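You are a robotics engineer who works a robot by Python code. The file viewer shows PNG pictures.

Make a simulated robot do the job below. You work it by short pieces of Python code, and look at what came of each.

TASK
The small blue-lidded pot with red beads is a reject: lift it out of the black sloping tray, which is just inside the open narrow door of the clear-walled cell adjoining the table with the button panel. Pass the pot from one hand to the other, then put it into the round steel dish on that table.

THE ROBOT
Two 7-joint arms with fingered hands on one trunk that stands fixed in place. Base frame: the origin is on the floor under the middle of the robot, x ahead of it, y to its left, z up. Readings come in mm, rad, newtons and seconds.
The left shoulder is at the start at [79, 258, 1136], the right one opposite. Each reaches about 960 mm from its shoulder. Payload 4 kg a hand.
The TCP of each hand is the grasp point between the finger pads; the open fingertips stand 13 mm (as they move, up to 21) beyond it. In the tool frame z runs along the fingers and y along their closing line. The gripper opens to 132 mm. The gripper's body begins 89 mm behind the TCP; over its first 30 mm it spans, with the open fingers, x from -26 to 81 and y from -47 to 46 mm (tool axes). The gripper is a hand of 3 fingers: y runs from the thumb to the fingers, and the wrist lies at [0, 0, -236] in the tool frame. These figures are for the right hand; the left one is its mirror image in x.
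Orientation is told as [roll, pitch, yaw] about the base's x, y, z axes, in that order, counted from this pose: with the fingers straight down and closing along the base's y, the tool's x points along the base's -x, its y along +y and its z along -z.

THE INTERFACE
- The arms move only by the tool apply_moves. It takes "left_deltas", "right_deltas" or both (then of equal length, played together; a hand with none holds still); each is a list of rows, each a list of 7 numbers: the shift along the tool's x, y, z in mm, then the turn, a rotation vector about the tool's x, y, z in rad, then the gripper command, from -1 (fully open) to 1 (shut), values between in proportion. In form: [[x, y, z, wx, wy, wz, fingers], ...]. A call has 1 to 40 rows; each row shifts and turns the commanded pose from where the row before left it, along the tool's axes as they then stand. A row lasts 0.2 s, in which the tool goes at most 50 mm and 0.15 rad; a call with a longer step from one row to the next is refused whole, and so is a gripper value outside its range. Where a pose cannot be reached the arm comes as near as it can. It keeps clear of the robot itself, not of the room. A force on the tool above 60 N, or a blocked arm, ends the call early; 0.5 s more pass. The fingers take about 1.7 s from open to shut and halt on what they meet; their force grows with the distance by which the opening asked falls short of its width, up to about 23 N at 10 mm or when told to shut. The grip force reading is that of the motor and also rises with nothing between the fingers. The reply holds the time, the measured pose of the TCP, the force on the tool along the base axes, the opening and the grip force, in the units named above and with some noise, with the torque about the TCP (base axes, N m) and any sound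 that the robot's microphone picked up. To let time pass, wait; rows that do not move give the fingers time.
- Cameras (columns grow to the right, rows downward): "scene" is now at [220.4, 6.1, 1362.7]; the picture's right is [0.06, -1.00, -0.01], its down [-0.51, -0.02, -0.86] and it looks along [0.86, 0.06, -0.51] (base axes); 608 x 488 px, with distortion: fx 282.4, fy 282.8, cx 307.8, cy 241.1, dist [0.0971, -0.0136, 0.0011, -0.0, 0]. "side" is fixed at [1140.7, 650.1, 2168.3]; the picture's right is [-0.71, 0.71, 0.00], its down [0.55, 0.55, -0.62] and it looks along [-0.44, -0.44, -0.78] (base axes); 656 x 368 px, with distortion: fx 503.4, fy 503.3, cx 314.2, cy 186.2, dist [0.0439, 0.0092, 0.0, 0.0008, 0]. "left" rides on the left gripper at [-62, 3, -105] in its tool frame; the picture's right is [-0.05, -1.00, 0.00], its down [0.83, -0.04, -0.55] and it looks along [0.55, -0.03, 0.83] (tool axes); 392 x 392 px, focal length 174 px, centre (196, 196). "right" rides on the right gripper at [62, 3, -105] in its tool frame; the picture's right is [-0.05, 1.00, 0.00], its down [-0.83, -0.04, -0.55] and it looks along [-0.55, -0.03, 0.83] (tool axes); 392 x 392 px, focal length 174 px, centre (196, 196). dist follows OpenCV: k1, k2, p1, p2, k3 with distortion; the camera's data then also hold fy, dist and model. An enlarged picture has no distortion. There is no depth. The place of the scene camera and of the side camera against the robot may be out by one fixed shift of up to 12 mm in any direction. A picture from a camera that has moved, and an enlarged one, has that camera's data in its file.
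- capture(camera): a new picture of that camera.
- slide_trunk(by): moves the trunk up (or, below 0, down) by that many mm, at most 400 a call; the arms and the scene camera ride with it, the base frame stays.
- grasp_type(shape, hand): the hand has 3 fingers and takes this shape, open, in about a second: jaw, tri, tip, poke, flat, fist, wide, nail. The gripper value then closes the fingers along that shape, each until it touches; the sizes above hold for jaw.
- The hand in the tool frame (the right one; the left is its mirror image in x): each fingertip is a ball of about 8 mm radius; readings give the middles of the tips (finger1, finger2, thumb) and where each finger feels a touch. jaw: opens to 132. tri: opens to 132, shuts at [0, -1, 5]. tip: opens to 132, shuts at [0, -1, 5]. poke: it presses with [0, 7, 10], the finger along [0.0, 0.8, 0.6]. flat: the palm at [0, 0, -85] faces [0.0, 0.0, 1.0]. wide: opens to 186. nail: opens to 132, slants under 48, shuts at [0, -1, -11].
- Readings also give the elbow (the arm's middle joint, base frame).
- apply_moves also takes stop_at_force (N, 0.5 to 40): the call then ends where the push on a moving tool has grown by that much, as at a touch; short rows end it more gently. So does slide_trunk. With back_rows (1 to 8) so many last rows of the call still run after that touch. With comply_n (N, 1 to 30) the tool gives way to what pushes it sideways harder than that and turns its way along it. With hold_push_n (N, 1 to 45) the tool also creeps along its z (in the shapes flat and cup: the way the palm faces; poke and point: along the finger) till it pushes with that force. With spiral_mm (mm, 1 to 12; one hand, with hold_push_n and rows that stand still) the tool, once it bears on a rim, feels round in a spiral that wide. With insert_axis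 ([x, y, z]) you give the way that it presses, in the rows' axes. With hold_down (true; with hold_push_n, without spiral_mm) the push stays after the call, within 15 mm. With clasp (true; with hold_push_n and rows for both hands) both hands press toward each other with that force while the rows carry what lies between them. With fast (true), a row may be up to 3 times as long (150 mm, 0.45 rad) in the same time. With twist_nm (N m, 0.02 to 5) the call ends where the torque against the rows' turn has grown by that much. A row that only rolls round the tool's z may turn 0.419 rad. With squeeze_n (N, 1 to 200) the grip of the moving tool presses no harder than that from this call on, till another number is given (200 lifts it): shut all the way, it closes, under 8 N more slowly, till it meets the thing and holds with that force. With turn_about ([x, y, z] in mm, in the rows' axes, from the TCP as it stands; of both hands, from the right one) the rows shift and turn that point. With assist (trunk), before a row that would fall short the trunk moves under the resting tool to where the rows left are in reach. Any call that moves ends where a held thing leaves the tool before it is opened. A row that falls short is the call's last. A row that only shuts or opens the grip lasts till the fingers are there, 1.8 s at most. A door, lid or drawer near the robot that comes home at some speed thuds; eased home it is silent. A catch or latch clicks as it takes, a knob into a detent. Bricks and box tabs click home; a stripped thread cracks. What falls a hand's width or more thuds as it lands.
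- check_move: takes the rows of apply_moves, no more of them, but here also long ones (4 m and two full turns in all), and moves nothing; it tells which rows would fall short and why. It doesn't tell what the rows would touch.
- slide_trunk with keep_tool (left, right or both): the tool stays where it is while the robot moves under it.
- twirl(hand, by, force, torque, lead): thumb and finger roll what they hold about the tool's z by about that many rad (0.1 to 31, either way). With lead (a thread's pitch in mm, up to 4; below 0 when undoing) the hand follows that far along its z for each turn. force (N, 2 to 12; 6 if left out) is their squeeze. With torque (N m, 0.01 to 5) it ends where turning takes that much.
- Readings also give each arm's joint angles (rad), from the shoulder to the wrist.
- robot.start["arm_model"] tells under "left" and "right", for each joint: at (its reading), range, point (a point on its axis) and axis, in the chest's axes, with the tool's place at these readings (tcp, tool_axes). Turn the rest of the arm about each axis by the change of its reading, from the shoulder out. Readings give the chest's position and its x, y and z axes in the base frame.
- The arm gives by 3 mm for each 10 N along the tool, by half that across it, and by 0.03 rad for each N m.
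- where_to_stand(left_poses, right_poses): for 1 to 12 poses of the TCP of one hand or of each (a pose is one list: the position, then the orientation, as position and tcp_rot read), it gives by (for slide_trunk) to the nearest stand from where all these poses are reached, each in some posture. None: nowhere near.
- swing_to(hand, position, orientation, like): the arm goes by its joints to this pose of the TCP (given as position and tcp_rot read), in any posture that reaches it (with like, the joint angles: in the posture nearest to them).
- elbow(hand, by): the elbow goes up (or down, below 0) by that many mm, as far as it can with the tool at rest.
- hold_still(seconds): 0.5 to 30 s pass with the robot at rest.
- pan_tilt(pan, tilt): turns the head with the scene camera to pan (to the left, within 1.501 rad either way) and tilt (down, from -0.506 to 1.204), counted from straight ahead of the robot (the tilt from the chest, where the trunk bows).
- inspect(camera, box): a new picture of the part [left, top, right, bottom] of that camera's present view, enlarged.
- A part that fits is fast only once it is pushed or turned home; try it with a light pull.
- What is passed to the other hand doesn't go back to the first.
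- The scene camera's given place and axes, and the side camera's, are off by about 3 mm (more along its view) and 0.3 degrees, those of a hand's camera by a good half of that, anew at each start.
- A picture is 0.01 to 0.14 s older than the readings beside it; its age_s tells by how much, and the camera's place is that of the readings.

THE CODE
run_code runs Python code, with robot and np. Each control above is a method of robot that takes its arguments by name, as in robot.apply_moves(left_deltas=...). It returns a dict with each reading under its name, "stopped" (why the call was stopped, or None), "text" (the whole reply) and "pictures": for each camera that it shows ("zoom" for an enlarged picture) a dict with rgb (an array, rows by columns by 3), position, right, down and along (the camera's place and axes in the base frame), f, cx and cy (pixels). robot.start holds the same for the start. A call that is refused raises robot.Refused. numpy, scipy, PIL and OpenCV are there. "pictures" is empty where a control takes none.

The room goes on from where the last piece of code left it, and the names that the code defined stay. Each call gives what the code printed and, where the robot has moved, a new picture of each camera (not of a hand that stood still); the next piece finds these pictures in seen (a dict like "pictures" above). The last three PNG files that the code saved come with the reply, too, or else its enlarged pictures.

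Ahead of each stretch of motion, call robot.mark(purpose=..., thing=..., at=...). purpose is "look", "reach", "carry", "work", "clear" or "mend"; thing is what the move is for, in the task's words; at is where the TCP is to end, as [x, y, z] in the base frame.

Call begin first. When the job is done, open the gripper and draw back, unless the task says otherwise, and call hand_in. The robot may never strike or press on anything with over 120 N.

Request:
begin()

```text
The code runs in /workdir/runs/start0.
t: 0.0
left_position: [466.2, 150.6, 1261.2]
left_tcp_rot: [0.001, 0.0, 0.0]
left_contact_force: [-0.2, -0.2, 0.5]
left_ft_torque: [0.02, 0.02, 0.04]
left_grip_width: 131.9
left_finger_force: 0.0
left_shape: jaw
left_fingertips: [[-11.7, 74.3, 5.2], [12.7, 73.8, 4.8], [0.2, -75.2, 3.9]]
left_joint angles: [2.475, 0.679, -1.381, 1.778, 2.29, -2.011, 2.894]
left_elbow: [295.0, 447.9, 1320.4]
right_position: [515.1, -232.6, 1226.5]
right_tcp_rot: [0.002, 0.001, 0.001]
right_contact_force: [-1.2, 0.5, 0.0]
right_ft_torque: [0.0, -0.01, 0.02]
right_grip_width: 131.9
right_finger_force: 0.0
right_shape: jaw
right_fingertips: [[12.2, 74.2, 4.5], [-11.4, 73.9, 5.5], [0.1, -75.2, 3.7]]
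right_joint angles: [2.449, 0.796, -1.653, 1.44, -1.14, 2.012, 2.293]
right_elbow: [285.8, -476.8, 1293.5]
trunk travel left (down, up): [-175.0, 287.0]
chest position: [45.1, -0.9, 1142.4]
chest axes: [[0.977, 0.0001, -0.213], [0.0, 1.0, 0.0003], [0.213, -0.0003, 0.977]]
head pan, tilt: [0.063, 0.325]
at 0 s; pictures: scene, right, left, side
```

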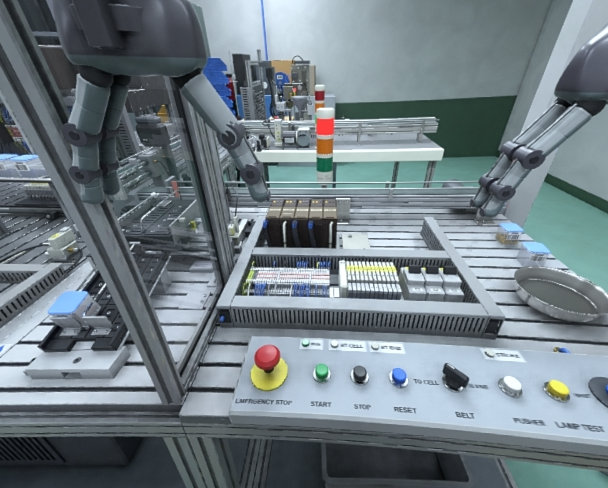

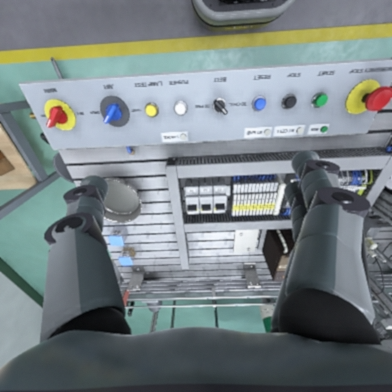

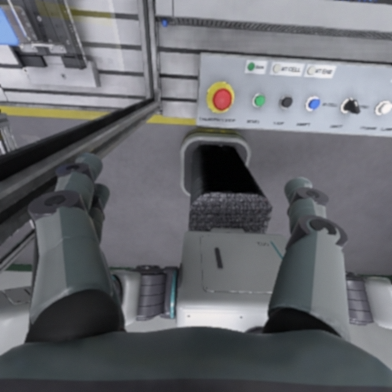

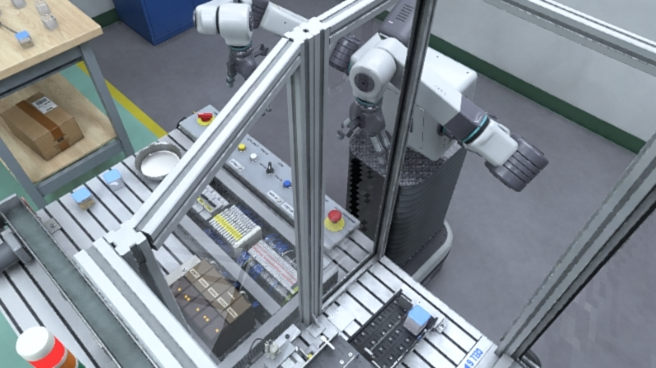

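```python
import numpy as np, cv2, json
from PIL import Image
print(robot.start.keys())
for k,v in robot.start.items():
    if k not in ('pictures','text'): print(k, v)
for c,p in robot.start['pictures'].items():
    print(c,{k:v for k,v in p.items() if k!='rgb'})
r1=robot.inspect(camera='scene', box=[0,240,170,400])
r2=robot.inspect(camera='side', box=[340,260,500,368])
r3=robot.inspect(camera='scene', box=[480,200,608,340])
for r in (r1,r2,r3):
    print({k:v for k,v in r['pictures']['zoom'].items() if k!='rgb'}, r['pictures']['zoom']['rgb'].shape)
```

```text
dict_keys(['stopped', 'text', 't', 'left_position', 'left_tcp_rot', 'left_contact_force', 'left_ft_torque', 'left_grip_width', 'left_finger_force', 'left_shape', 'left_fingertips', 'left_joint angles', 'left_elbow', 'right_position', 'right_tcp_rot', 'right_contact_force', 'right_ft_torque', 'right_grip_width', 'right_finger_force', 'right_shape', 'right_fingertips', 'right_joint angles', 'right_elbow', 'trunk travel left (down, up)', 'chest position', 'chest axes', 'head pan, tilt', 'pictures', 'arm_model'])
stopped None
t 0.0
left_position [466.2, 150.6, 1261.2]
left_tcp_rot [0.001, 0.0, 0.0]
left_contact_force [-0.2, -0.2, 0.5]
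left_ft_torque [0.02, 0.02, 0.04]
left_grip_width 131.9
left_finger_force 0.0
left_shape jaw
left_fingertips [[-11.7, 74.3, 5.2], [12.7, 73.8, 4.8], [0.2, -75.2, 3.9]]
left_joint angles [2.475, 0.679, -1.381, 1.778, 2.29, -2.011, 2.894]
left_elbow [295.0, 447.9, 1320.4]
right_position [515.1, -232.6, 1226.5]
right_tcp_rot [0.002, 0.001, 0.001]
right_contact_force [-1.2, 0.5, 0.0]
right_ft_torque [0.0, -0.01, 0.02]
right_grip_width 131.9
right_finger_force 0.0
right_shape jaw
right_fingertips [[12.2, 74.2, 4.5], [-11.4, 73.9, 5.5], [0.1, -75.2, 3.7]]
right_joint angles [2.449, 0.796, -1.653, 1.44, -1.14, 2.012, 2.293]
right_elbow [285.8, -476.8, 1293.5]
trunk travel left (down, up) [-175.0, 287.0]
chest position [45.1, -0.9, 1142.4]
chest axes [[0.977, 0.0001, -0.213], [0.0, 1.0, 0.0003], [0.213, -0.0003, 0.977]]
head pan, tilt [0.063, 0.325]
arm_model {'left': {'at': [2.47558, 0.67806, -1.38021, 1.77779, 2.29074, -2.01027, 2.89323], 'range': [[-1.15192, 2.96706], [-0.40143, 2.56563], [-2.56563, 2.56563], [0.03491, 2.51327], [-2.86234, 2.86234], [-2.00713, 2.00713], [-3.00197, 3.00197]], 'point': [[34.8, 185.0, 0.1], [34.8, 258.6, 0.0], [83.6, 322.5, 62.6], [204.6, 447.6, 227.7], [235.8, 357.5, 305.8], [329.3, 151.4, 436.8], [341.2, 151.4, 383.1]], 'axis': [[-0.0001, -1.0, 0.0003], [-0.789, 0.0003, 0.6144], [-0.4785, -0.6275, -0.6143], [0.8477, -0.1477, -0.5094], [-0.1257, 0.8771, -0.4636], [-0.9464, -0.2462, -0.2092], [-0.2159, 0.0001, 0.9764]], 'slides': [False, False, False, False, False, False, False], 'tcp': [380.3, 151.4, 206.0], 'tool_axes': [[-0.9764, -0.0004, -0.2159], [-0.0004, 1.0, -0.0002], [0.2159, -0.0001, -0.9764]]}, 'right': {'at': [2.44817, 0.79587, -1.65248, 1.43955, -1.13883, 2.01184, 2.29424], 'range': [[-1.15192, 2.96706], [-0.40143, 2.56563], [-2.56563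, 2.56563], [0.03491, 2.51327], [-2.86234, 2.86234], [-2.00713, 2.00713], [-3.00197, 3.00197]], 'point': [[34.8, -184.3, 0.2], [34.8, -257.8, 0.2], [80.1, -330.6, 55.3], [202.1, -478.4, 199.4], [281.8, -432.3, 281.4], [383.9, -232.1, 414.9], [395.8, -232.1, 361.2]], 'axis': [[-0.0001, -1.0, 0.0003], [0.7719, -0.0003, -0.6358], [0.4448, -0.7143, 0.5403], [-0.7322, 0.0573, 0.6786], [0.5695, 0.598, 0.564], [-0.6457, 0.75, -0.1432], [0.2168, 0.0003, -0.9762]], 'slides': [False, False, False, False, False, False, False], 'tcp': [435.2, -232.0, 184.2], 'tool_axes': [[-0.9762, 0.0007, -0.2168], [0.0006, 1.0, 0.0004], [0.2168, 0.0003, -0.9762]]}}
scene {'position': array([ 220.4,    6.1, 1362.7]), 'right': array([ 0.0612, -0.998 , -0.0137]), 'down': array([-0.5126, -0.0197, -0.8584]), 'along': array([ 0.8565,  0.0595, -0.5128]), 'f': 282.4, 'cx': 307.8, 'cy': 241.1, 'fy': 282.8, 'dist': array([ 0.0971, -0.0136,  0.0011, -0.    ,  0.    ]), 'model': 'radial', 'age_s': 0.051}
right {'position': array([ 453.6, -229. , 1332.6]), 'right': array([ 5.210e-02,  9.986e-01, -3.000e-04]), 'down': array([ 0.8311, -0.0433,  0.5544]), 'along': array([ 0.5537, -0.0291, -0.8323]), 'f': 173.7, 'cx': 196.0, 'cy': 196.0, 'age_s': 0.053}
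left {'position': array([ 527.5,  154.3, 1366. ]), 'right': array([ 5.150e-02, -9.986e-01, -4.000e-04]), 'down': array([-0.8293, -0.043 ,  0.5571]), 'along': array([-0.5564, -0.0283, -0.8305]), 'f': 173.7, 'cx': 196.0, 'cy': 196.0, 'age_s': 0.033}
side {'position': array([1140.7,  650.1, 2168.3]), 'right': array([-0.7074,  0.7068,  0.    ]), 'down': array([ 0.5527,  0.5531, -0.6233]), 'along': array([-0.4406, -0.4409, -0.782 ]), 'f': 503.4, 'cx': 314.2, 'cy': 186.2, 'fy': 503.3, 'dist': array([0.0439, 0.0092, 0.    , 0.0008, 0.    ]), 'model': 'radial', 'age_s': 0.083}
{'position': array([ 220.4,    6.1, 1362.7]), 'right': array([ 0.0612, -0.998 , -0.0137]), 'down': array([-0.5126, -0.0197, -0.8584]), 'along': array([ 0.8565,  0.0595, -0.5128]), 'f': 899.4, 'cx': 931.5, 'cy': 4.1, 'age_s': 0.051} (486, 608, 3)
{'position': array([1140.7,  650.1, 2168.3]), 'right': array([-0.7074,  0.7068,  0.    ]), 'down': array([ 0.5527,  0.5531, -0.6233]), 'along': array([-0.4406, -0.4409, -0.782 ]), 'f': 1746.5, 'cx': -36.3, 'cy': -254.3, 'age_s': 0.083} (373, 656, 3)
{'position': array([ 220.4,    6.1, 1362.7]), 'right': array([ 0.0612, -0.998 , -0.0137]), 'down': array([-0.5126, -0.0197, -0.8584]), 'along': array([ 0.8565,  0.0595, -0.5128]), 'f': 1021.9, 'cx': -450.7, 'cy': 143.9, 'age_s': 0.051} (486, 608, 3)
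at 0 s; pictures: 002_zoom.png, 003_zoom.png, 004_zoom.png
```

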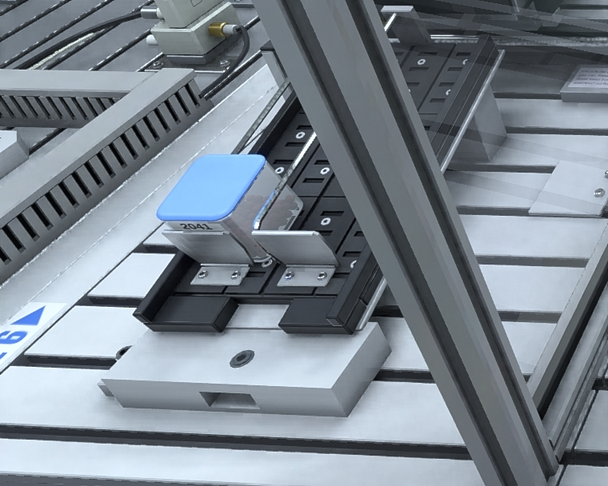

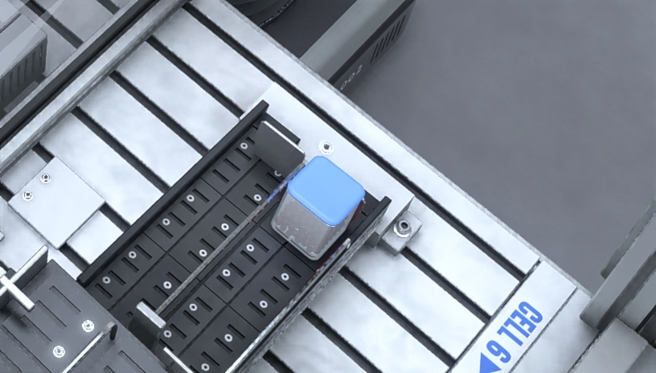

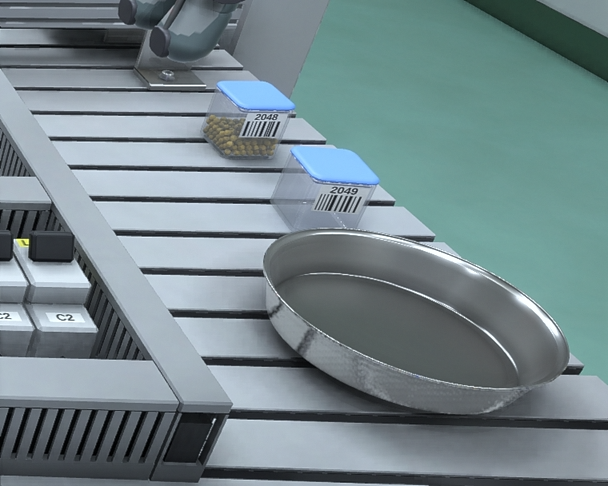

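```python
Z={}
def zoom(name,cam,box):
    r=robot.inspect(camera=cam, box=box); Z[name]=r['pictures']['zoom']; 
    p=Z[name]; print(name,p['f'],p['cx'],p['cy'],p['rgb'].shape); return p
Z['sc_tray']=r1['pictures']['zoom'];Z['sd_tray']=r2['pictures']['zoom'];Z['sc_dish']=r3['pictures']['zoom']
zoom('sc_pot','scene',[30,275,130,355])
zoom('sd_pot','side',[375,285,465,350])
zoom('l_pot','left',[0,0,110,110])
```

```text
sc_pot 1780.7 1655.3 -197.7 (486, 608, 3)
sd_pot 2901.3 -278.0 -566.2 (373, 656, 3)
l_pot 619.0 698.5 698.5 (392, 392, 3)
at 0 s; pictures: 005_zoom.png, 006_zoom.png, 007_zoom.png
```

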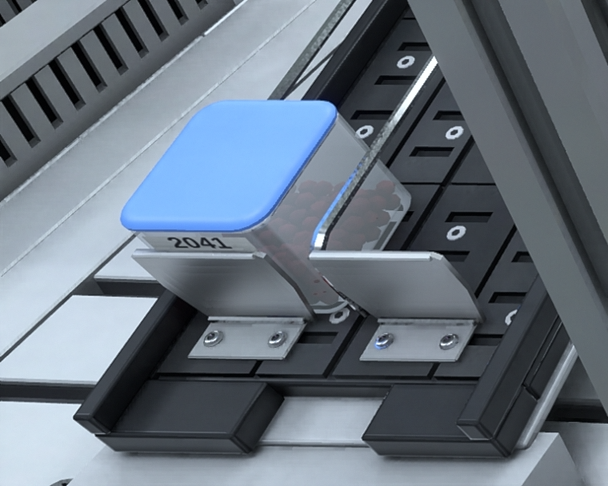

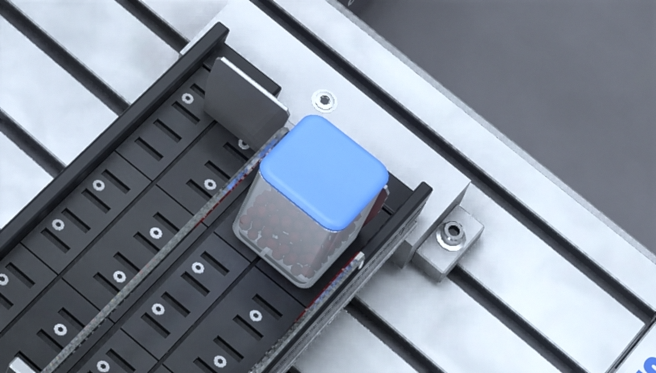

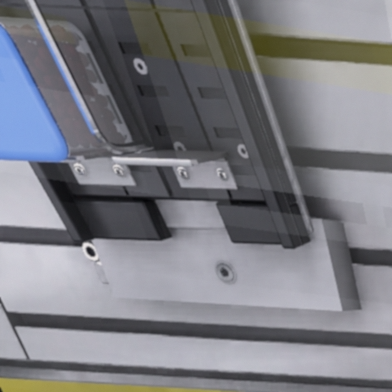

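```python
def ray(p,uv):
    u,v=uv
    if 'dist' in p:
        K=np.array([[p['f'],0,p['cx']],[0,p.get('fy',p['f']),p['cy']],[0,0,1]])
        x,y=cv2.undistortPoints(np.array([[[u,v]]],float),K,np.array(p['dist'],float))[0,0]
    else:
        x=(u-p['cx'])/p['f']; y=(v-p['cy'])/p['f']
    d=np.array(p['right'])*x+np.array(p['down'])*y+np.array(p['along'])
    return np.array(p['position'],float), d/np.linalg.norm(d)
def tri(*obs):
    A=np.zeros((3,3));b=np.zeros(3);R=[]
    for p,uv in obs:
        o,d=ray(p,uv);M=np.eye(3)-np.outer(d,d);A+=M;b+=M@o;R.append((o,M))
    X=np.linalg.solve(A,b)
    return X.round(1),[round(float(np.linalg.norm(M@(X-o))),1) for o,M in R]
def onz(p,uv,z,ax=2):
    o,d=ray(p,uv);return (o+d*(z-o[ax])/d[ax]).round(1)
def proj(p,X):
    X=np.atleast_2d(X)-p['position']
    x=X@p['right'];y=X@p['down'];z=X@p['along']
    x=x/z;y=y/z
    if 'dist' in p:
        k1,k2,p1,p2,k3=p['dist'];r2=x*x+y*y;f=1+k1*r2+k2*r2**2+k3*r2**3
        x,y=x*f+2*p1*x*y+p2*(r2+2*x*x),y*f+p1*(r2+2*y*y)+2*p2*x*y
    return np.c_[p['f']*x+p['cx'],p.get('fy',p['f'])*y+p['cy']]
a,b,l=Z['sc_pot'],Z['sd_pot'],Z['l_pot']
print('lid ctr',tri((a,(231,160)),(b,(325,170))))
print('bolt',tri((Z['sc_tray'],(241,358)),(b,(324,100)),(l,(224,272))))
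print('bolt',tri((Z['sc_tray'],(241,358)),(b,(324,100))))
print('bolt',tri((Z['sc_tray'],(241,358)),(l,(224,272))))
print('bolt',tri((b,(324,100)),(l,(224,272))))
# lid corners (near-left, near-right, far-right, far-left)
for n,p,q in [('nl',(122,221),(389,175)),('nr',(258,221),(312,116)),('fr',(335,106),(260,166)),('fl',(212,103),(337,227))]:
    print(n,tri((a,p),(b,q)))
S=robot.start['pictures']
for n in ('scene','side'):
    im=S[n]['rgb']; Image.fromarray(cv2.resize(im,None,fx=2.2,fy=2.2,interpolation=cv2.INTER_CUBIC)).save(f'big_{n}.png')
```

```text
lid ctr (array([ 590.4,  458.5, 1007.5]), [2.7, 2.7])
bolt (array([524.9, 425. , 935.2]), [5.5, 2.8, 6.2])
bolt (array([528.7, 425.3, 934.7]), [2.7, 2.7])
bolt (array([520.4, 414.3, 948.1]), [3.6, 3.6])
bolt (array([521.3, 427.6, 930. ]), [3.1, 3.1])
nl (array([ 570.2,  478.4, 1001.7]), [2.7, 2.7])
nr (array([ 571.8,  438.3, 1001.8]), [2.7, 2.7])
fr (array([ 610.4,  438.7, 1011.9]), [2.5, 2.5])
fl (array([ 609.6,  478.2, 1012.1]), [3.1, 3.1])
at 0 s; pictures: big_scene.png, big_side.png
```

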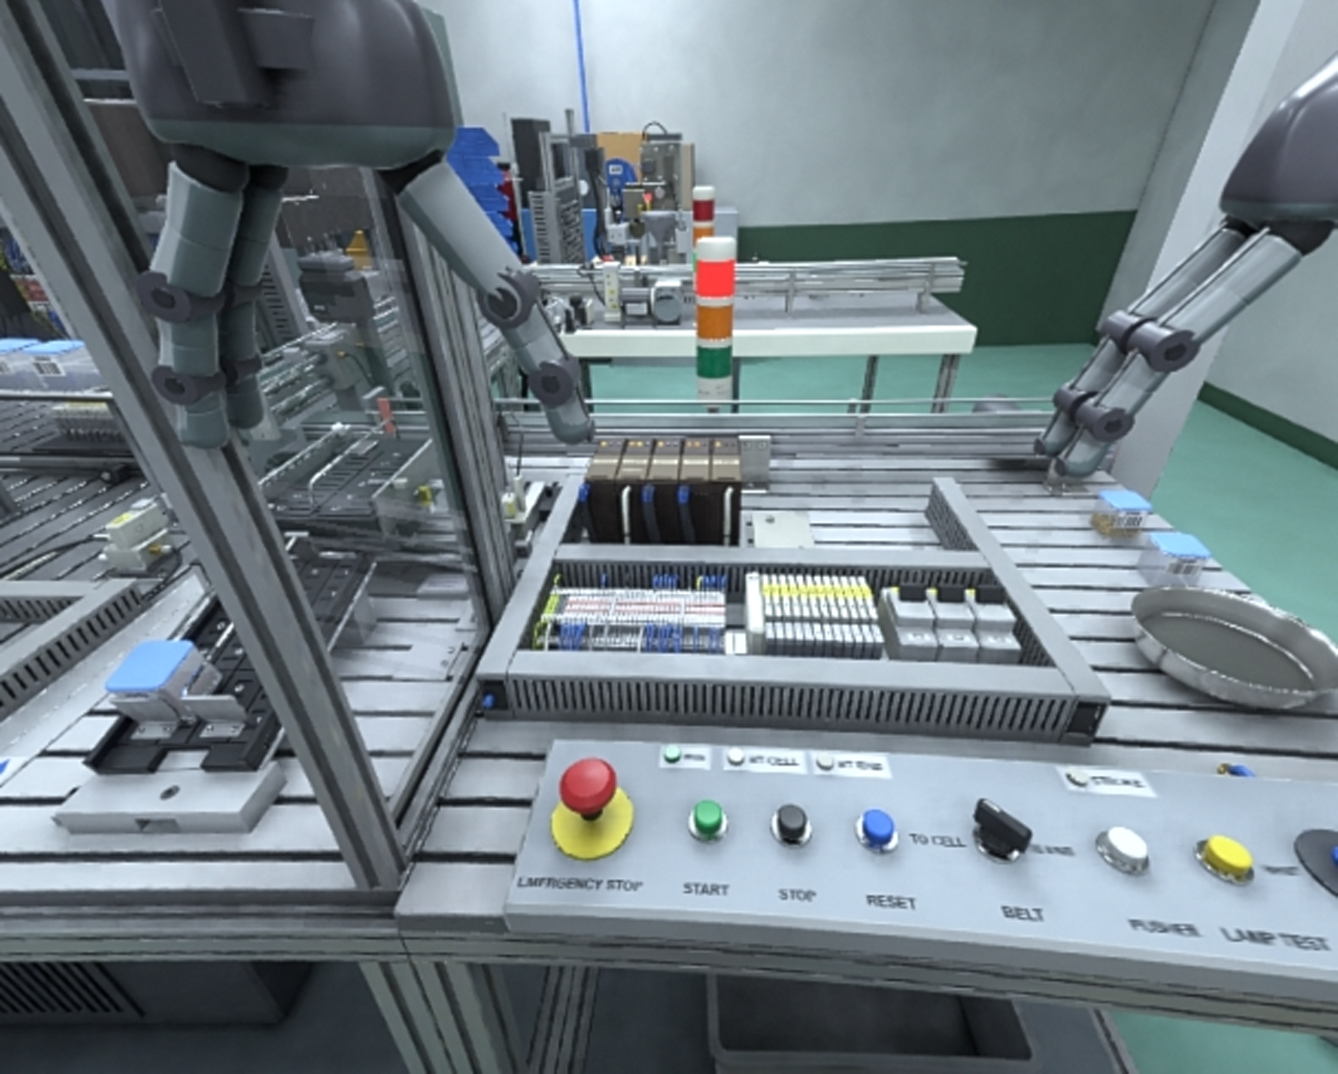

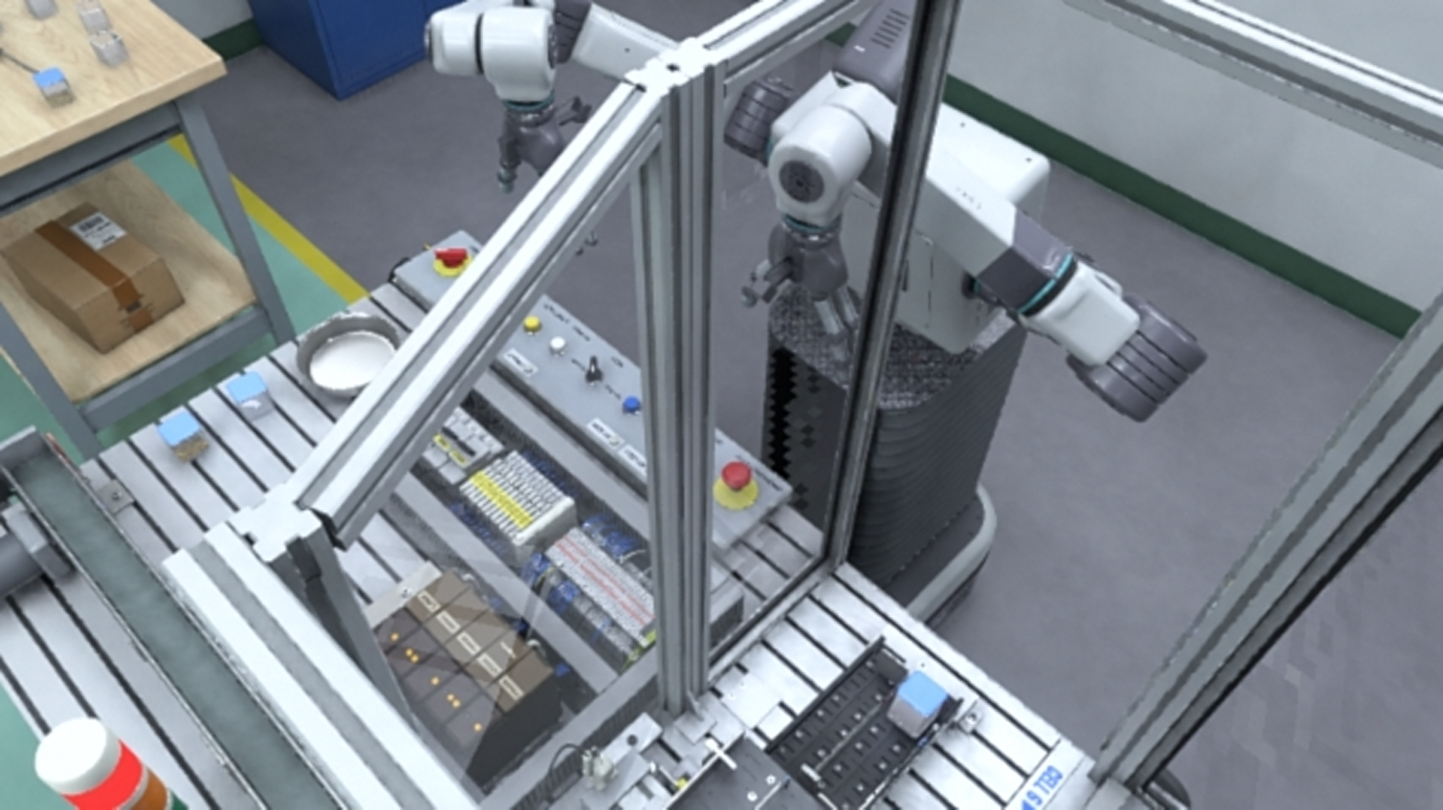

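```python
robot.mark(purpose='look', thing='open narrow door of the cell and the pot in the black tray', at=[466,151,1261])
r=robot.pan_tilt(pan=0.80, tilt=0.35)
print(r['text'])
print(r['pictures'].keys())
```

```text
t: 1.5
left_position: [465.8, 151.5, 1258.8]
left_tcp_rot: [0.003, 0.0, 0.0]
left_contact_force: [-0.1, 0.8, 0.1]
left_ft_torque: [-0.05, -0.02, 0.02]
left_grip_width: 131.9
left_finger_force: 0.0
left_shape: jaw
left_fingertips: [[-11.7, 74.3, 5.2], [12.7, 73.8, 4.8], [0.2, -75.2, 3.9]]
left_joint angles: [2.475, 0.679, -1.381, 1.777, 2.29, -2.011, 2.892]
left_elbow: [295.0, 447.9, 1320.4]
right_position: [514.8, -232.6, 1226.6]
right_tcp_rot: [0.002, 0.003, 0.001]
right_contact_force: [-0.1, 0.7, -0.7]
right_ft_torque: [0.01, 0.0, 0.03]
right_grip_width: 131.9
right_finger_force: 0.1
right_shape: jaw
right_fingertips: [[12.2, 74.2, 4.5], [-11.4, 73.9, 5.5], [0.1, -75.2, 3.7]]
right_joint angles: [2.449, 0.796, -1.653, 1.44, -1.138, 2.012, 2.295]
right_elbow: [285.8, -476.8, 1293.5]
trunk travel left (down, up): [-175.0, 287.0]
chest position: [45.1, -0.9, 1142.4]
chest axes: [[0.977, 0.0001, -0.213], [0.0, 1.0, 0.0003], [0.213, -0.0003, 0.977]]
head pan, tilt: [0.799, 0.353]
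dict_keys([])
at 1 s; pictures: scene, side
```

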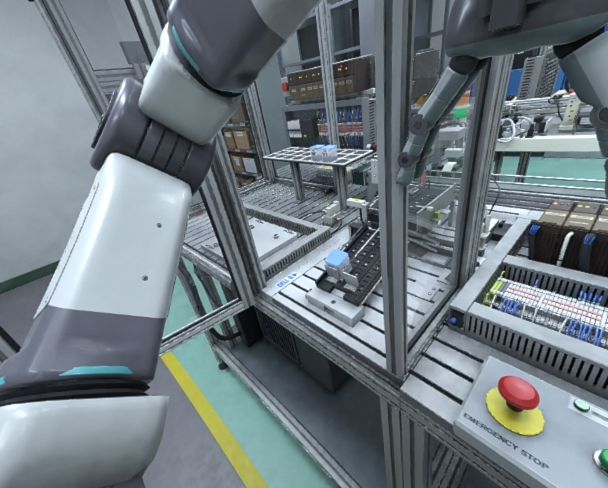

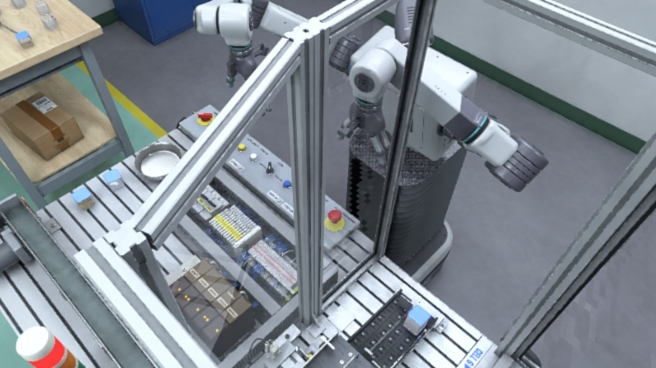

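```python
S2=dict(seen)
print({k:v for k,v in S2['scene'].items() if k!='rgb'})
im=S2['scene']['rgb']; Image.fromarray(cv2.resize(im,None,fx=2.2,fy=2.2,interpolation=cv2.INTER_CUBIC)).save('big_scene2.png')
p=zoom('sc2_pot','scene',[290,235,390,315]); Image.fromarray(p['rgb']).save('z1.png')
p=zoom('sc2_door','scene',[140,200,440,420]); Image.fromarray(p['rgb']).save('z2.png')
```

```text
{'position': array([ 188.9,   74.4, 1366.6]), 'right': array([ 0.7002, -0.6974, -0.1529]), 'down': array([-0.4351, -0.247 , -0.8659]), 'along': array([ 0.566 ,  0.6728, -0.4763]), 'f': 282.4, 'cx': 307.8, 'cy': 241.1, 'fy': 282.8, 'dist': array([ 0.0971, -0.0136,  0.0011, -0.    ,  0.    ]), 'model': 'radial', 'age_s': 0.041}
sc2_pot 1729.0 108.8 37.6 (486, 608, 3)
sc2_door 588.0 338.5 106.4 (486, 608, 3)
at 1 s; pictures: big_scene2.png, z1.png, z2.png
```

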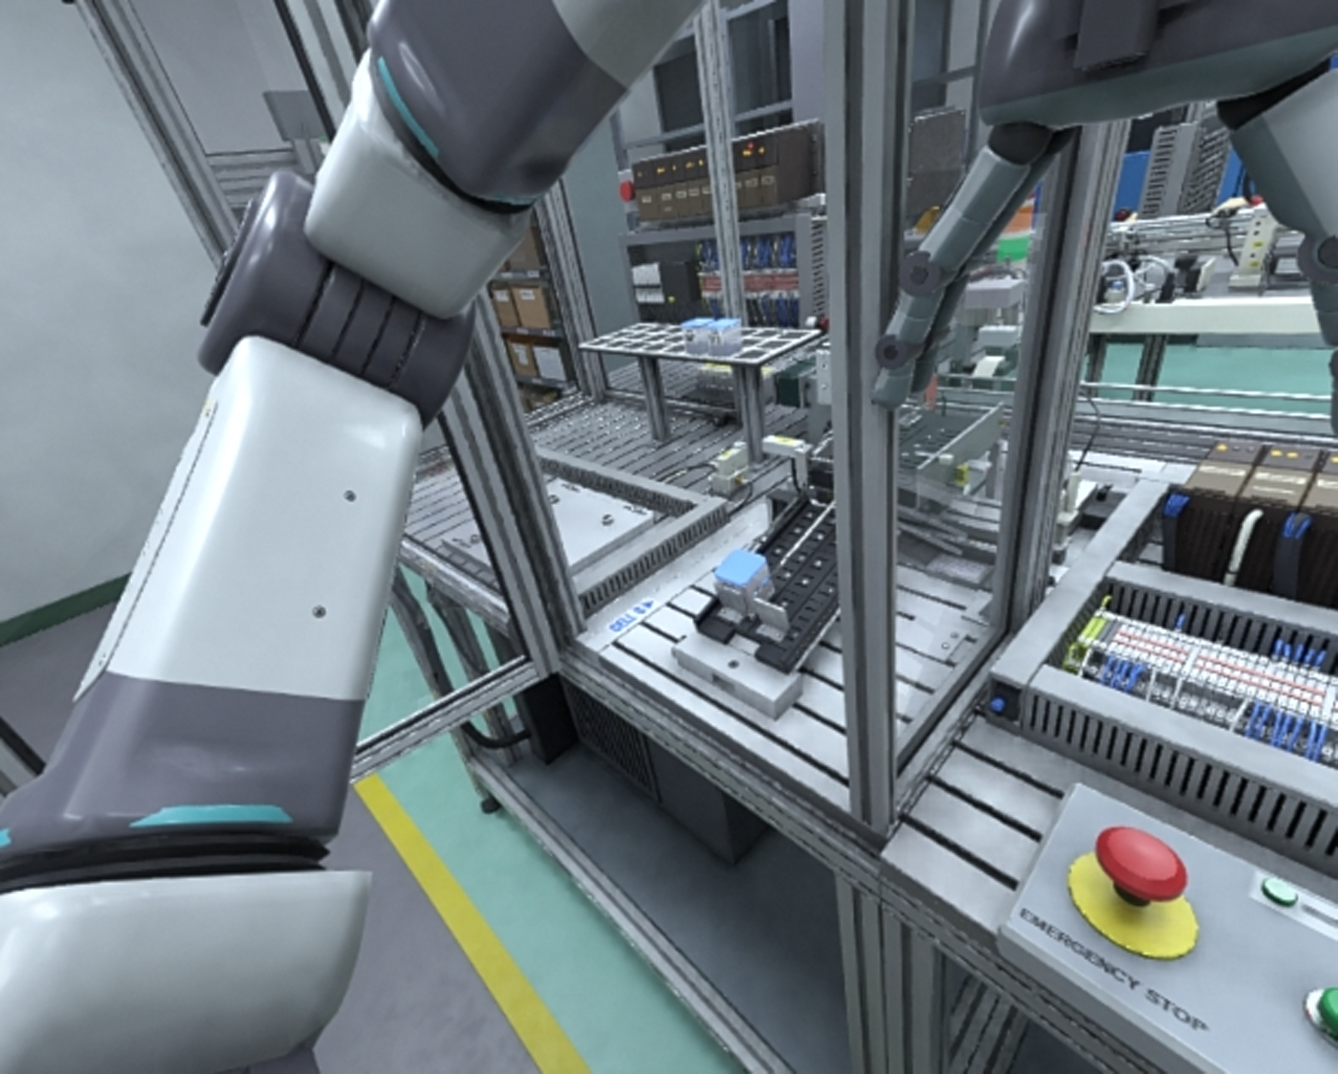

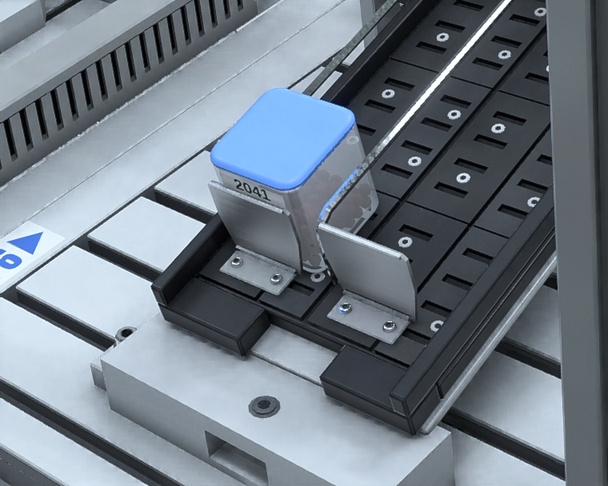

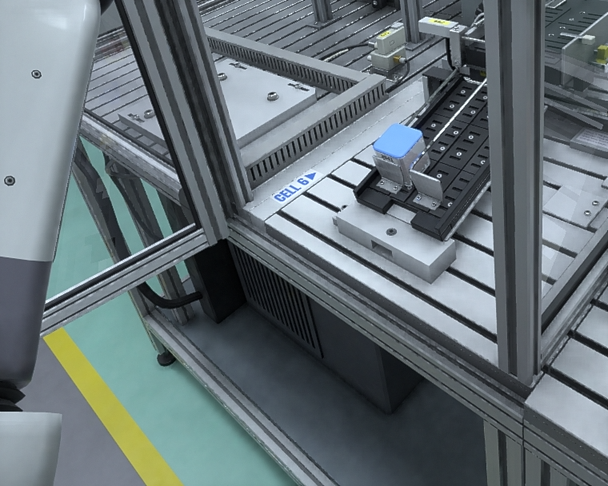

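```python
sc1=S['scene'];sd=S['side'];sc2=S2['scene'];lc=S['left'];rc=S['right']
B=lambda u,v:(u/2.2-0.27,v/2.2-0.27)
c=Z['sc2_pot'];d=Z['sc2_door']
print('lid ctr',tri((a,(231,160)),(b,(325,170)),(c,(283,137))))
print('bolt',tri((Z['sc_tray'],(241,358)),(b,(324,100)),(c,(264,405))))
print('bolt',tri((l,(224,272)),(c,(264,405))))
print('Rpost base', tri((sc1,B(385,888)),(sc2,B(880,828)),(sd,B(835,568))))
print('table corner', tri((sc1,B(397,910)),(sc2,B(884,853))))
print('estop', tri((sc1,B(588,778)),(sc2,B(1143,855)),(sd,B(737,474))), tri((rc,(379,98)),(lc,(222,98))))
print('green', tri((sc1,B(708,813)),), ) if 0 else None
for z in (905,915):
    print('z',z)
    print(' Rpost base corners', [onz(d,uv,z) for uv in [(497,367),(517,377),(530,381),(541,372)]])
    print(' Lpost base', [onz(d,uv,z) for uv in [(252,200),(242,208),(229,218),(216,243),(226,238)]])
    print(' door bottom', [onz(d,uv,z) for uv in [(200,228),(45,305),(209,247),(43,335)]])
    print(' side: L post', [onz(sd,B(*uv),z) for uv in [(1095,778),(1120,790),(1062,740),(835,568),(690,712),(660,705)]])
    print(' dish', onz(sd,B(350,368),z), onz(Z['sc_dish'],(395,335),z), onz(rc,(118,200),z))
print('pot2049', tri((Z['sc_dish'],(334,163)),(sd,B(247,386))), tri((Z['sc_dish'],(334,163)),(rc,(116,241))))
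print('pot2048', tri((Z['sc_dish'],(255,94)),(sd,B(179,427))), tri((Z['sc_dish'],(255,94)),(rc,(125,261))))
print('top post', tri((sd,B(672,68)),(sc1,B(455,440)))) 
for uv in [(672,68),(1060,0),(1443,130),(1443,165),(880,0)]:
    print(uv,[onz(sd,B(*uv),z) for z in (1500,1600,1700,1800)])
```

```text
lid ctr (array([ 590.7,  459.4, 1009.1]), [3.8, 2.0, 2.3])
bolt (array([529.2, 426.4, 936.7]), [4.2, 1.8, 2.9])
bolt (array([519. , 416.9, 951.6]), [0.7, 0.7])
Rpost base (array([482.5, 248.2, 896.2]), [3.8, 4.3, 7.1])
table corner (array([483.2, 241.5, 870.7]), [2.1, 2.1])
estop (array([508.8,  96.7, 984.7]), [4.2, 1.4, 3.4]) (array([498.7, 101.5, 970.9]), [1.0, 1.0])
z 905
 Rpost base corners [array([476.7, 266.6, 905. ]), array([478.7, 248.5, 905. ]), array([482. , 238.3, 905. ]), array([495.2, 235.5, 905. ])]
 Lpost base [array([496.1, 648.7, 905. ]), array([477.7, 646.4, 905. ]), array([455.1, 644.3, 905. ]), array([417. , 618.3, 905. ]), array([430. , 615.3, 905. ])]
 door bottom [array([420.8, 660.2, 905. ]), array([235.3, 699.3, 905. ]), array([407.6, 619.6, 905. ]), array([217.1, 655.9, 905. ])]
 side: L post [array([483.1, 643.6, 905. ]), array([475. , 670.6, 905. ]), array([471.5, 592.8, 905. ]), array([483. , 256.8, 905. ]), array([756.6, 262.5, 905. ]), array([775.9, 230.9, 905. ])]
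 dish [ 734.2 -481.6  905. ] [ 762.8 -508.7  905. ] [ 740.3 -478.7  905. ]
z 915
 Rpost base corners [array([470.5, 262.5, 915. ]), array([472.4, 244.7, 915. ]), array([475.7, 234.7, 915. ]), array([488.6, 232. , 915. ])]
 Lpost base [array([489.4, 636.2, 915. ]), array([471.4, 634. , 915. ]), array([449.3, 632. , 915. ]), array([412.1, 606.5, 915. ]), array([424.7, 603.6, 915. ])]
 door bottom [array([415.7, 647.5, 915. ]), array([234.3, 685.8, 915. ]), array([402.8, 607.8, 915. ]), array([216.5, 643.3, 915. ])]
 side: L post [array([488.3, 643.7, 915. ]), array([480.3, 670.5, 915. ]), array([476.8, 593.2, 915. ]), array([488.2, 259.9, 915. ]), array([759.6, 265.6, 915. ]), array([778.7, 234.2, 915. ])]
 dish [ 737.4 -472.6  915. ] [ 750.9 -497.5  915. ] [ 733.6 -472.9  915. ]
pot2049 (array([ 873. , -506.4,  966. ]), [4.7, 4.7]) (array([ 813.8, -467.2, 1002.6]), [3.2, 3.2])
pot2048 (array([ 976.6, -505.2,  966.8]), [4.2, 4.2]) (array([ 907.9, -467.8, 1001.1]), [5.5, 5.5])
top post (array([ 322.4,  -59.2, 1378.9]), [108.9, 108.9])
(672, 68) [array([ 463.5,  -56.3, 1500. ]), array([ 564.8,   49.4, 1600. ]), array([ 666.1,  155.1, 1700. ]), array([ 767.5,  260.8, 1800. ])]
(1060, 0) [array([  84.3,  153.7, 1500. ]), array([ 242.4,  227.9, 1600. ]), array([ 400.4,  302.2, 1700. ]), array([ 558.5,  376.5, 1800. ])]
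(1443, 130) [array([  29.1,  533. , 1500. ]), array([ 195.4,  550.5, 1600. ]), array([ 361.8,  568. , 1700. ]), array([ 528.1,  585.5, 1800. ])]
(1443, 165) [array([  79.1,  554.3, 1500. ]), array([ 238. ,  568.6, 1600. ]), array([ 396.8,  583. , 1700. ]), array([ 555.7,  597.3, 1800. ])]
(880, 0) [array([ 218.4,   15.2, 1500. ]), array([ 356.4,  110.2, 1600. ]), array([ 494.4,  205.2, 1700. ]), array([ 632.4,  300.2, 1800. ])]
at 1 s; pictures: none, as the robot has not moved
```

```python
def up(p,box,s,name,grid=True):
    l_,t_,r_,b_=box
    im=cv2.resize(p['rgb'][t_:b_,l_:r_],None,fx=s,fy=s,interpolation=cv2.INTER_CUBIC).copy()
    Image.fromarray(im).save(name)
up(Z['sc_pot'],(100,60,500,400),3,'u1.png')
up(Z['sd_pot'],(170,40,470,373),3,'u2.png')
up(Z['sc2_pot'],(150,50,470,370),3,'u3.png')
```

```text
at 1 s; pictures: u1.png, u2.png, u3.png
```

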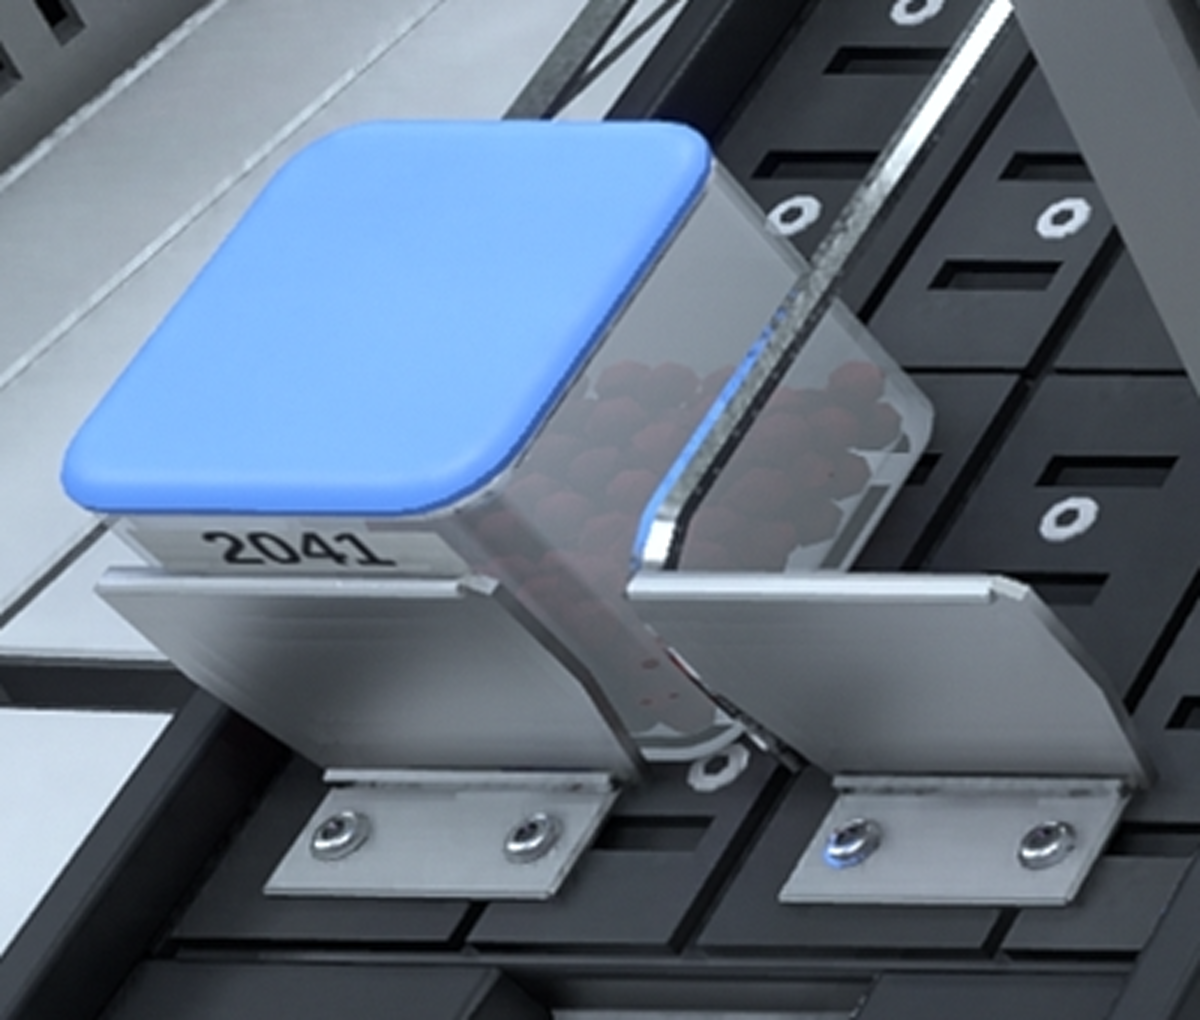

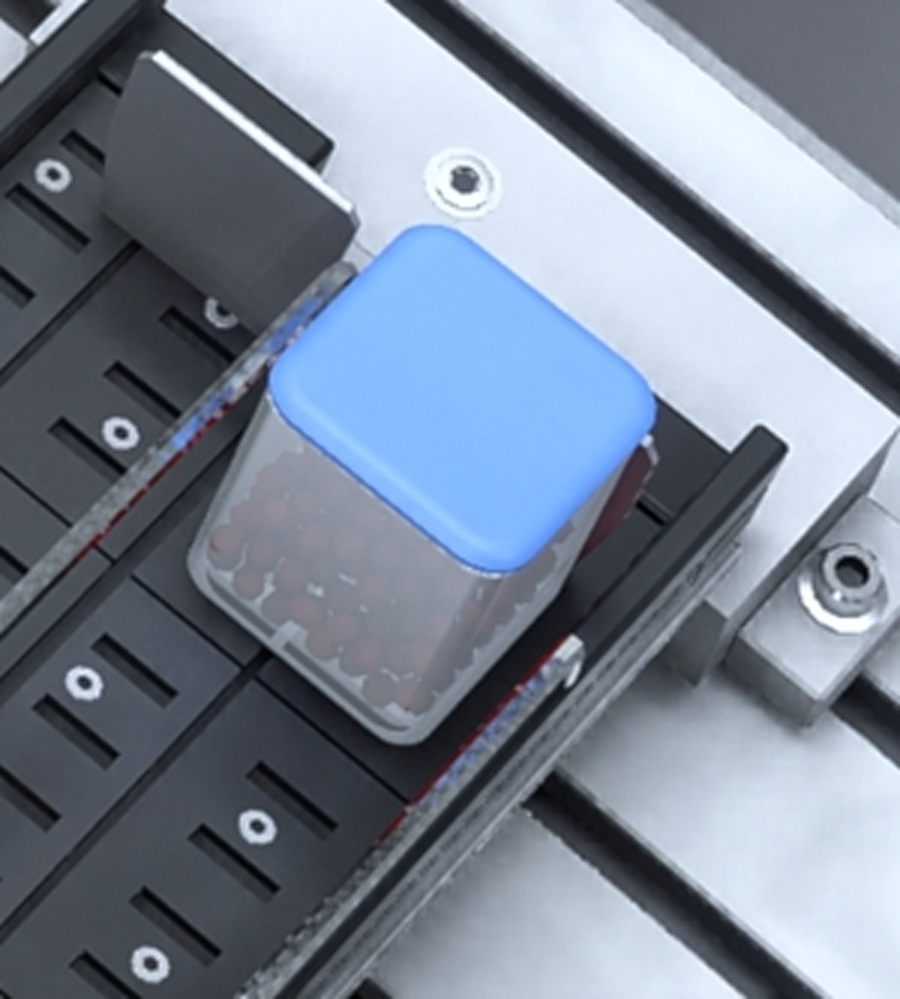

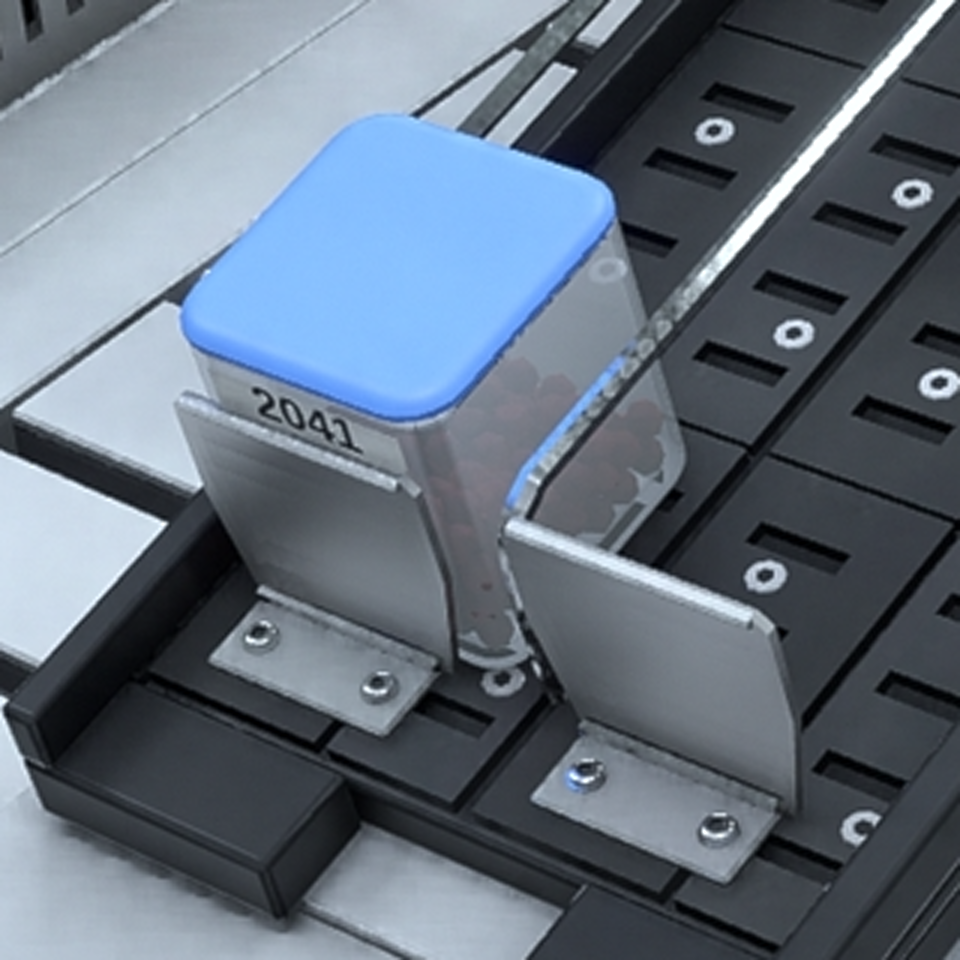

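```python
U1=lambda u,v:(100+(u-1)/3,60+(v-1)/3)
U2=lambda u,v:(170+(u-1)/3,40+(v-1)/3)
U3=lambda u,v:(150+(u-1)/3,50+(v-1)/3)
P={}
def T(n,p1=None,p2=None,p3=None):
    obs=[]
    if p1: obs.append((a,U1(*p1)))
    if p2: obs.append((b,U2(*p2)))
    if p3: obs.append((c,U3(*p3)))
    X,e=tri(*obs);P[n]=X;print(n,X,e)
T('lid',(392,305),(463,392),(398,255))
T('stopR topL',(632,580),(357,215),(508,522))
T('stopR topR',(1010,582),(155,55),(760,618))
T('stopL topL',(100,575),(650,440),(182,397))
T('rail bend',(665,520),(345,268),(525,480))
T('rivet1',(1068,517),(120,433),(765,577))
T('rivet2',(718,768),(220,312),(503,680))
T('rivet3',(795,215),(258,827),(607,267))
T('seam',(1030,372),(105,565),(755,452))
T('bottom far right',(930,420),(192,565),(684,460))
w=np.array([-np.sin(.25),0,np.cos(.25)]);u=np.array([np.cos(.25),0,np.sin(.25)])
for n,X in P.items():
    D=X-P['lid'];print(n,round(D@u,1),round(D[1],1),round(D@w,1))
# left rail end, assume y symmetric
for y in (485,488,491,494):
    X=onz(b,U2(573,645),y,1);D=X-P['lid'];print('left rail',y,round(D@u,1),round(D[1],1),round(D@w,1), (proj(c,X)[0]-[150,50])*3)
```

```text
lid [ 590.9  459.6 1009.3] [4.0, 1.5, 2.9]
stopR topL [572.  428.5 991.8] [4.2, 2.0, 2.7]
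stopR topR [573.1 391.4 991.9] [4.5, 2.4, 2.7]
stopL topL [569.8 480.3 992.5] [3.9, 1.5, 2.8]
rail bend [580.  432.1 991.6] [4.9, 2.5, 3.0]
rivet1 [609.9 420.2 963.4] [4.2, 1.8, 2.8]
rivet2 [576.6 427.6 964.2] [2.9, 10.2, 8.8]
rivet3 [646.  473.  971.9] [4.5, 1.8, 3.2]
seam [627.7 433.6 967.1] [3.3, 0.3, 3.4]
bottom far right [620.1 441.  967.1] [4.3, 1.9, 2.9]
lid 0.0 0.0 0.0
stopR topL -22.6 -31.1 -12.3
stopR topR -21.6 -68.2 -12.5
stopL topL -24.6 20.7 -11.1
rail bend -14.9 -27.5 -14.5
rivet1 7.1 -39.4 -49.2
rivet2 -25.0 -32.0 -40.2
rivet3 44.1 13.4 -49.9
seam 25.2 -26.0 -50.0
bottom far right 17.9 -18.6 -48.1
left rail 485 -30.7 25.4 -63.6 [251.41410529 697.95238934]
left rail 488 -15.3 28.4 -44.5 [265.15900458 518.48242704]
left rail 491 0.2 31.4 -25.4 [279.5070277  337.19137544]
left rail 494 15.6 34.4 -6.4 [293.4785736  154.78685079]
at 1 s; pictures: none, as the robot has not moved
```

```python
print('tip',onz(sc1,B(571,424),466,0))
for n,uv,x in [('j2',(555,382),457),('j1',(510,298),456),('base',(415,180),466),('f_j1',(165,298),444),('f_j2',(180,384),445),('f_tip',(203,428),454),('f_base',(210,165),454)]:
    print(n,onz(sc1,B(*uv),x,0))
print(tri((b,U2(573,645)),(c,U3(207,272))))
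p=zoom('sd_dish','side',[110,120,210,200]); Image.fromarray(p['rgb']).save('z1.png')
p=zoom('r_dish','right',[70,150,180,280]); Image.fromarray(p['rgb']).save('z2.png')
p=zoom('l_hand','left',[0,100,392,392]); Image.fromarray(cv2.resize(seen['left']['rgb'] if 'left' in seen else lc['rgb'],None,fx=2.5,fy=2.5,interpolation=cv2.INTER_CUBIC)).save('z3.png')
```

```text
tip [ 466.    67.5 1267.1]
j2 [ 457.    69.7 1287.7]
j1 [ 456.    82.  1318.4]
base [ 466.   111.4 1353.5]
f_j1 [ 444.   196.2 1317.8]
f_j2 [ 445.   205.6 1287.5]
f_tip [ 454.   212.6 1266.7]
f_base [ 454.   171.  1356.4]
(array([597.5, 496. , 993. ]), [5.2, 5.2])
sd_dish 2352.1 1044.8 308.4 (373, 656, 3)
r_dish 523.8 410.1 138.7 (392, 392, 3)
l_hand 173.7 196.0 196.0 (392, 392, 3)
at 1 s; pictures: z1.png, z2.png, z3.png
```

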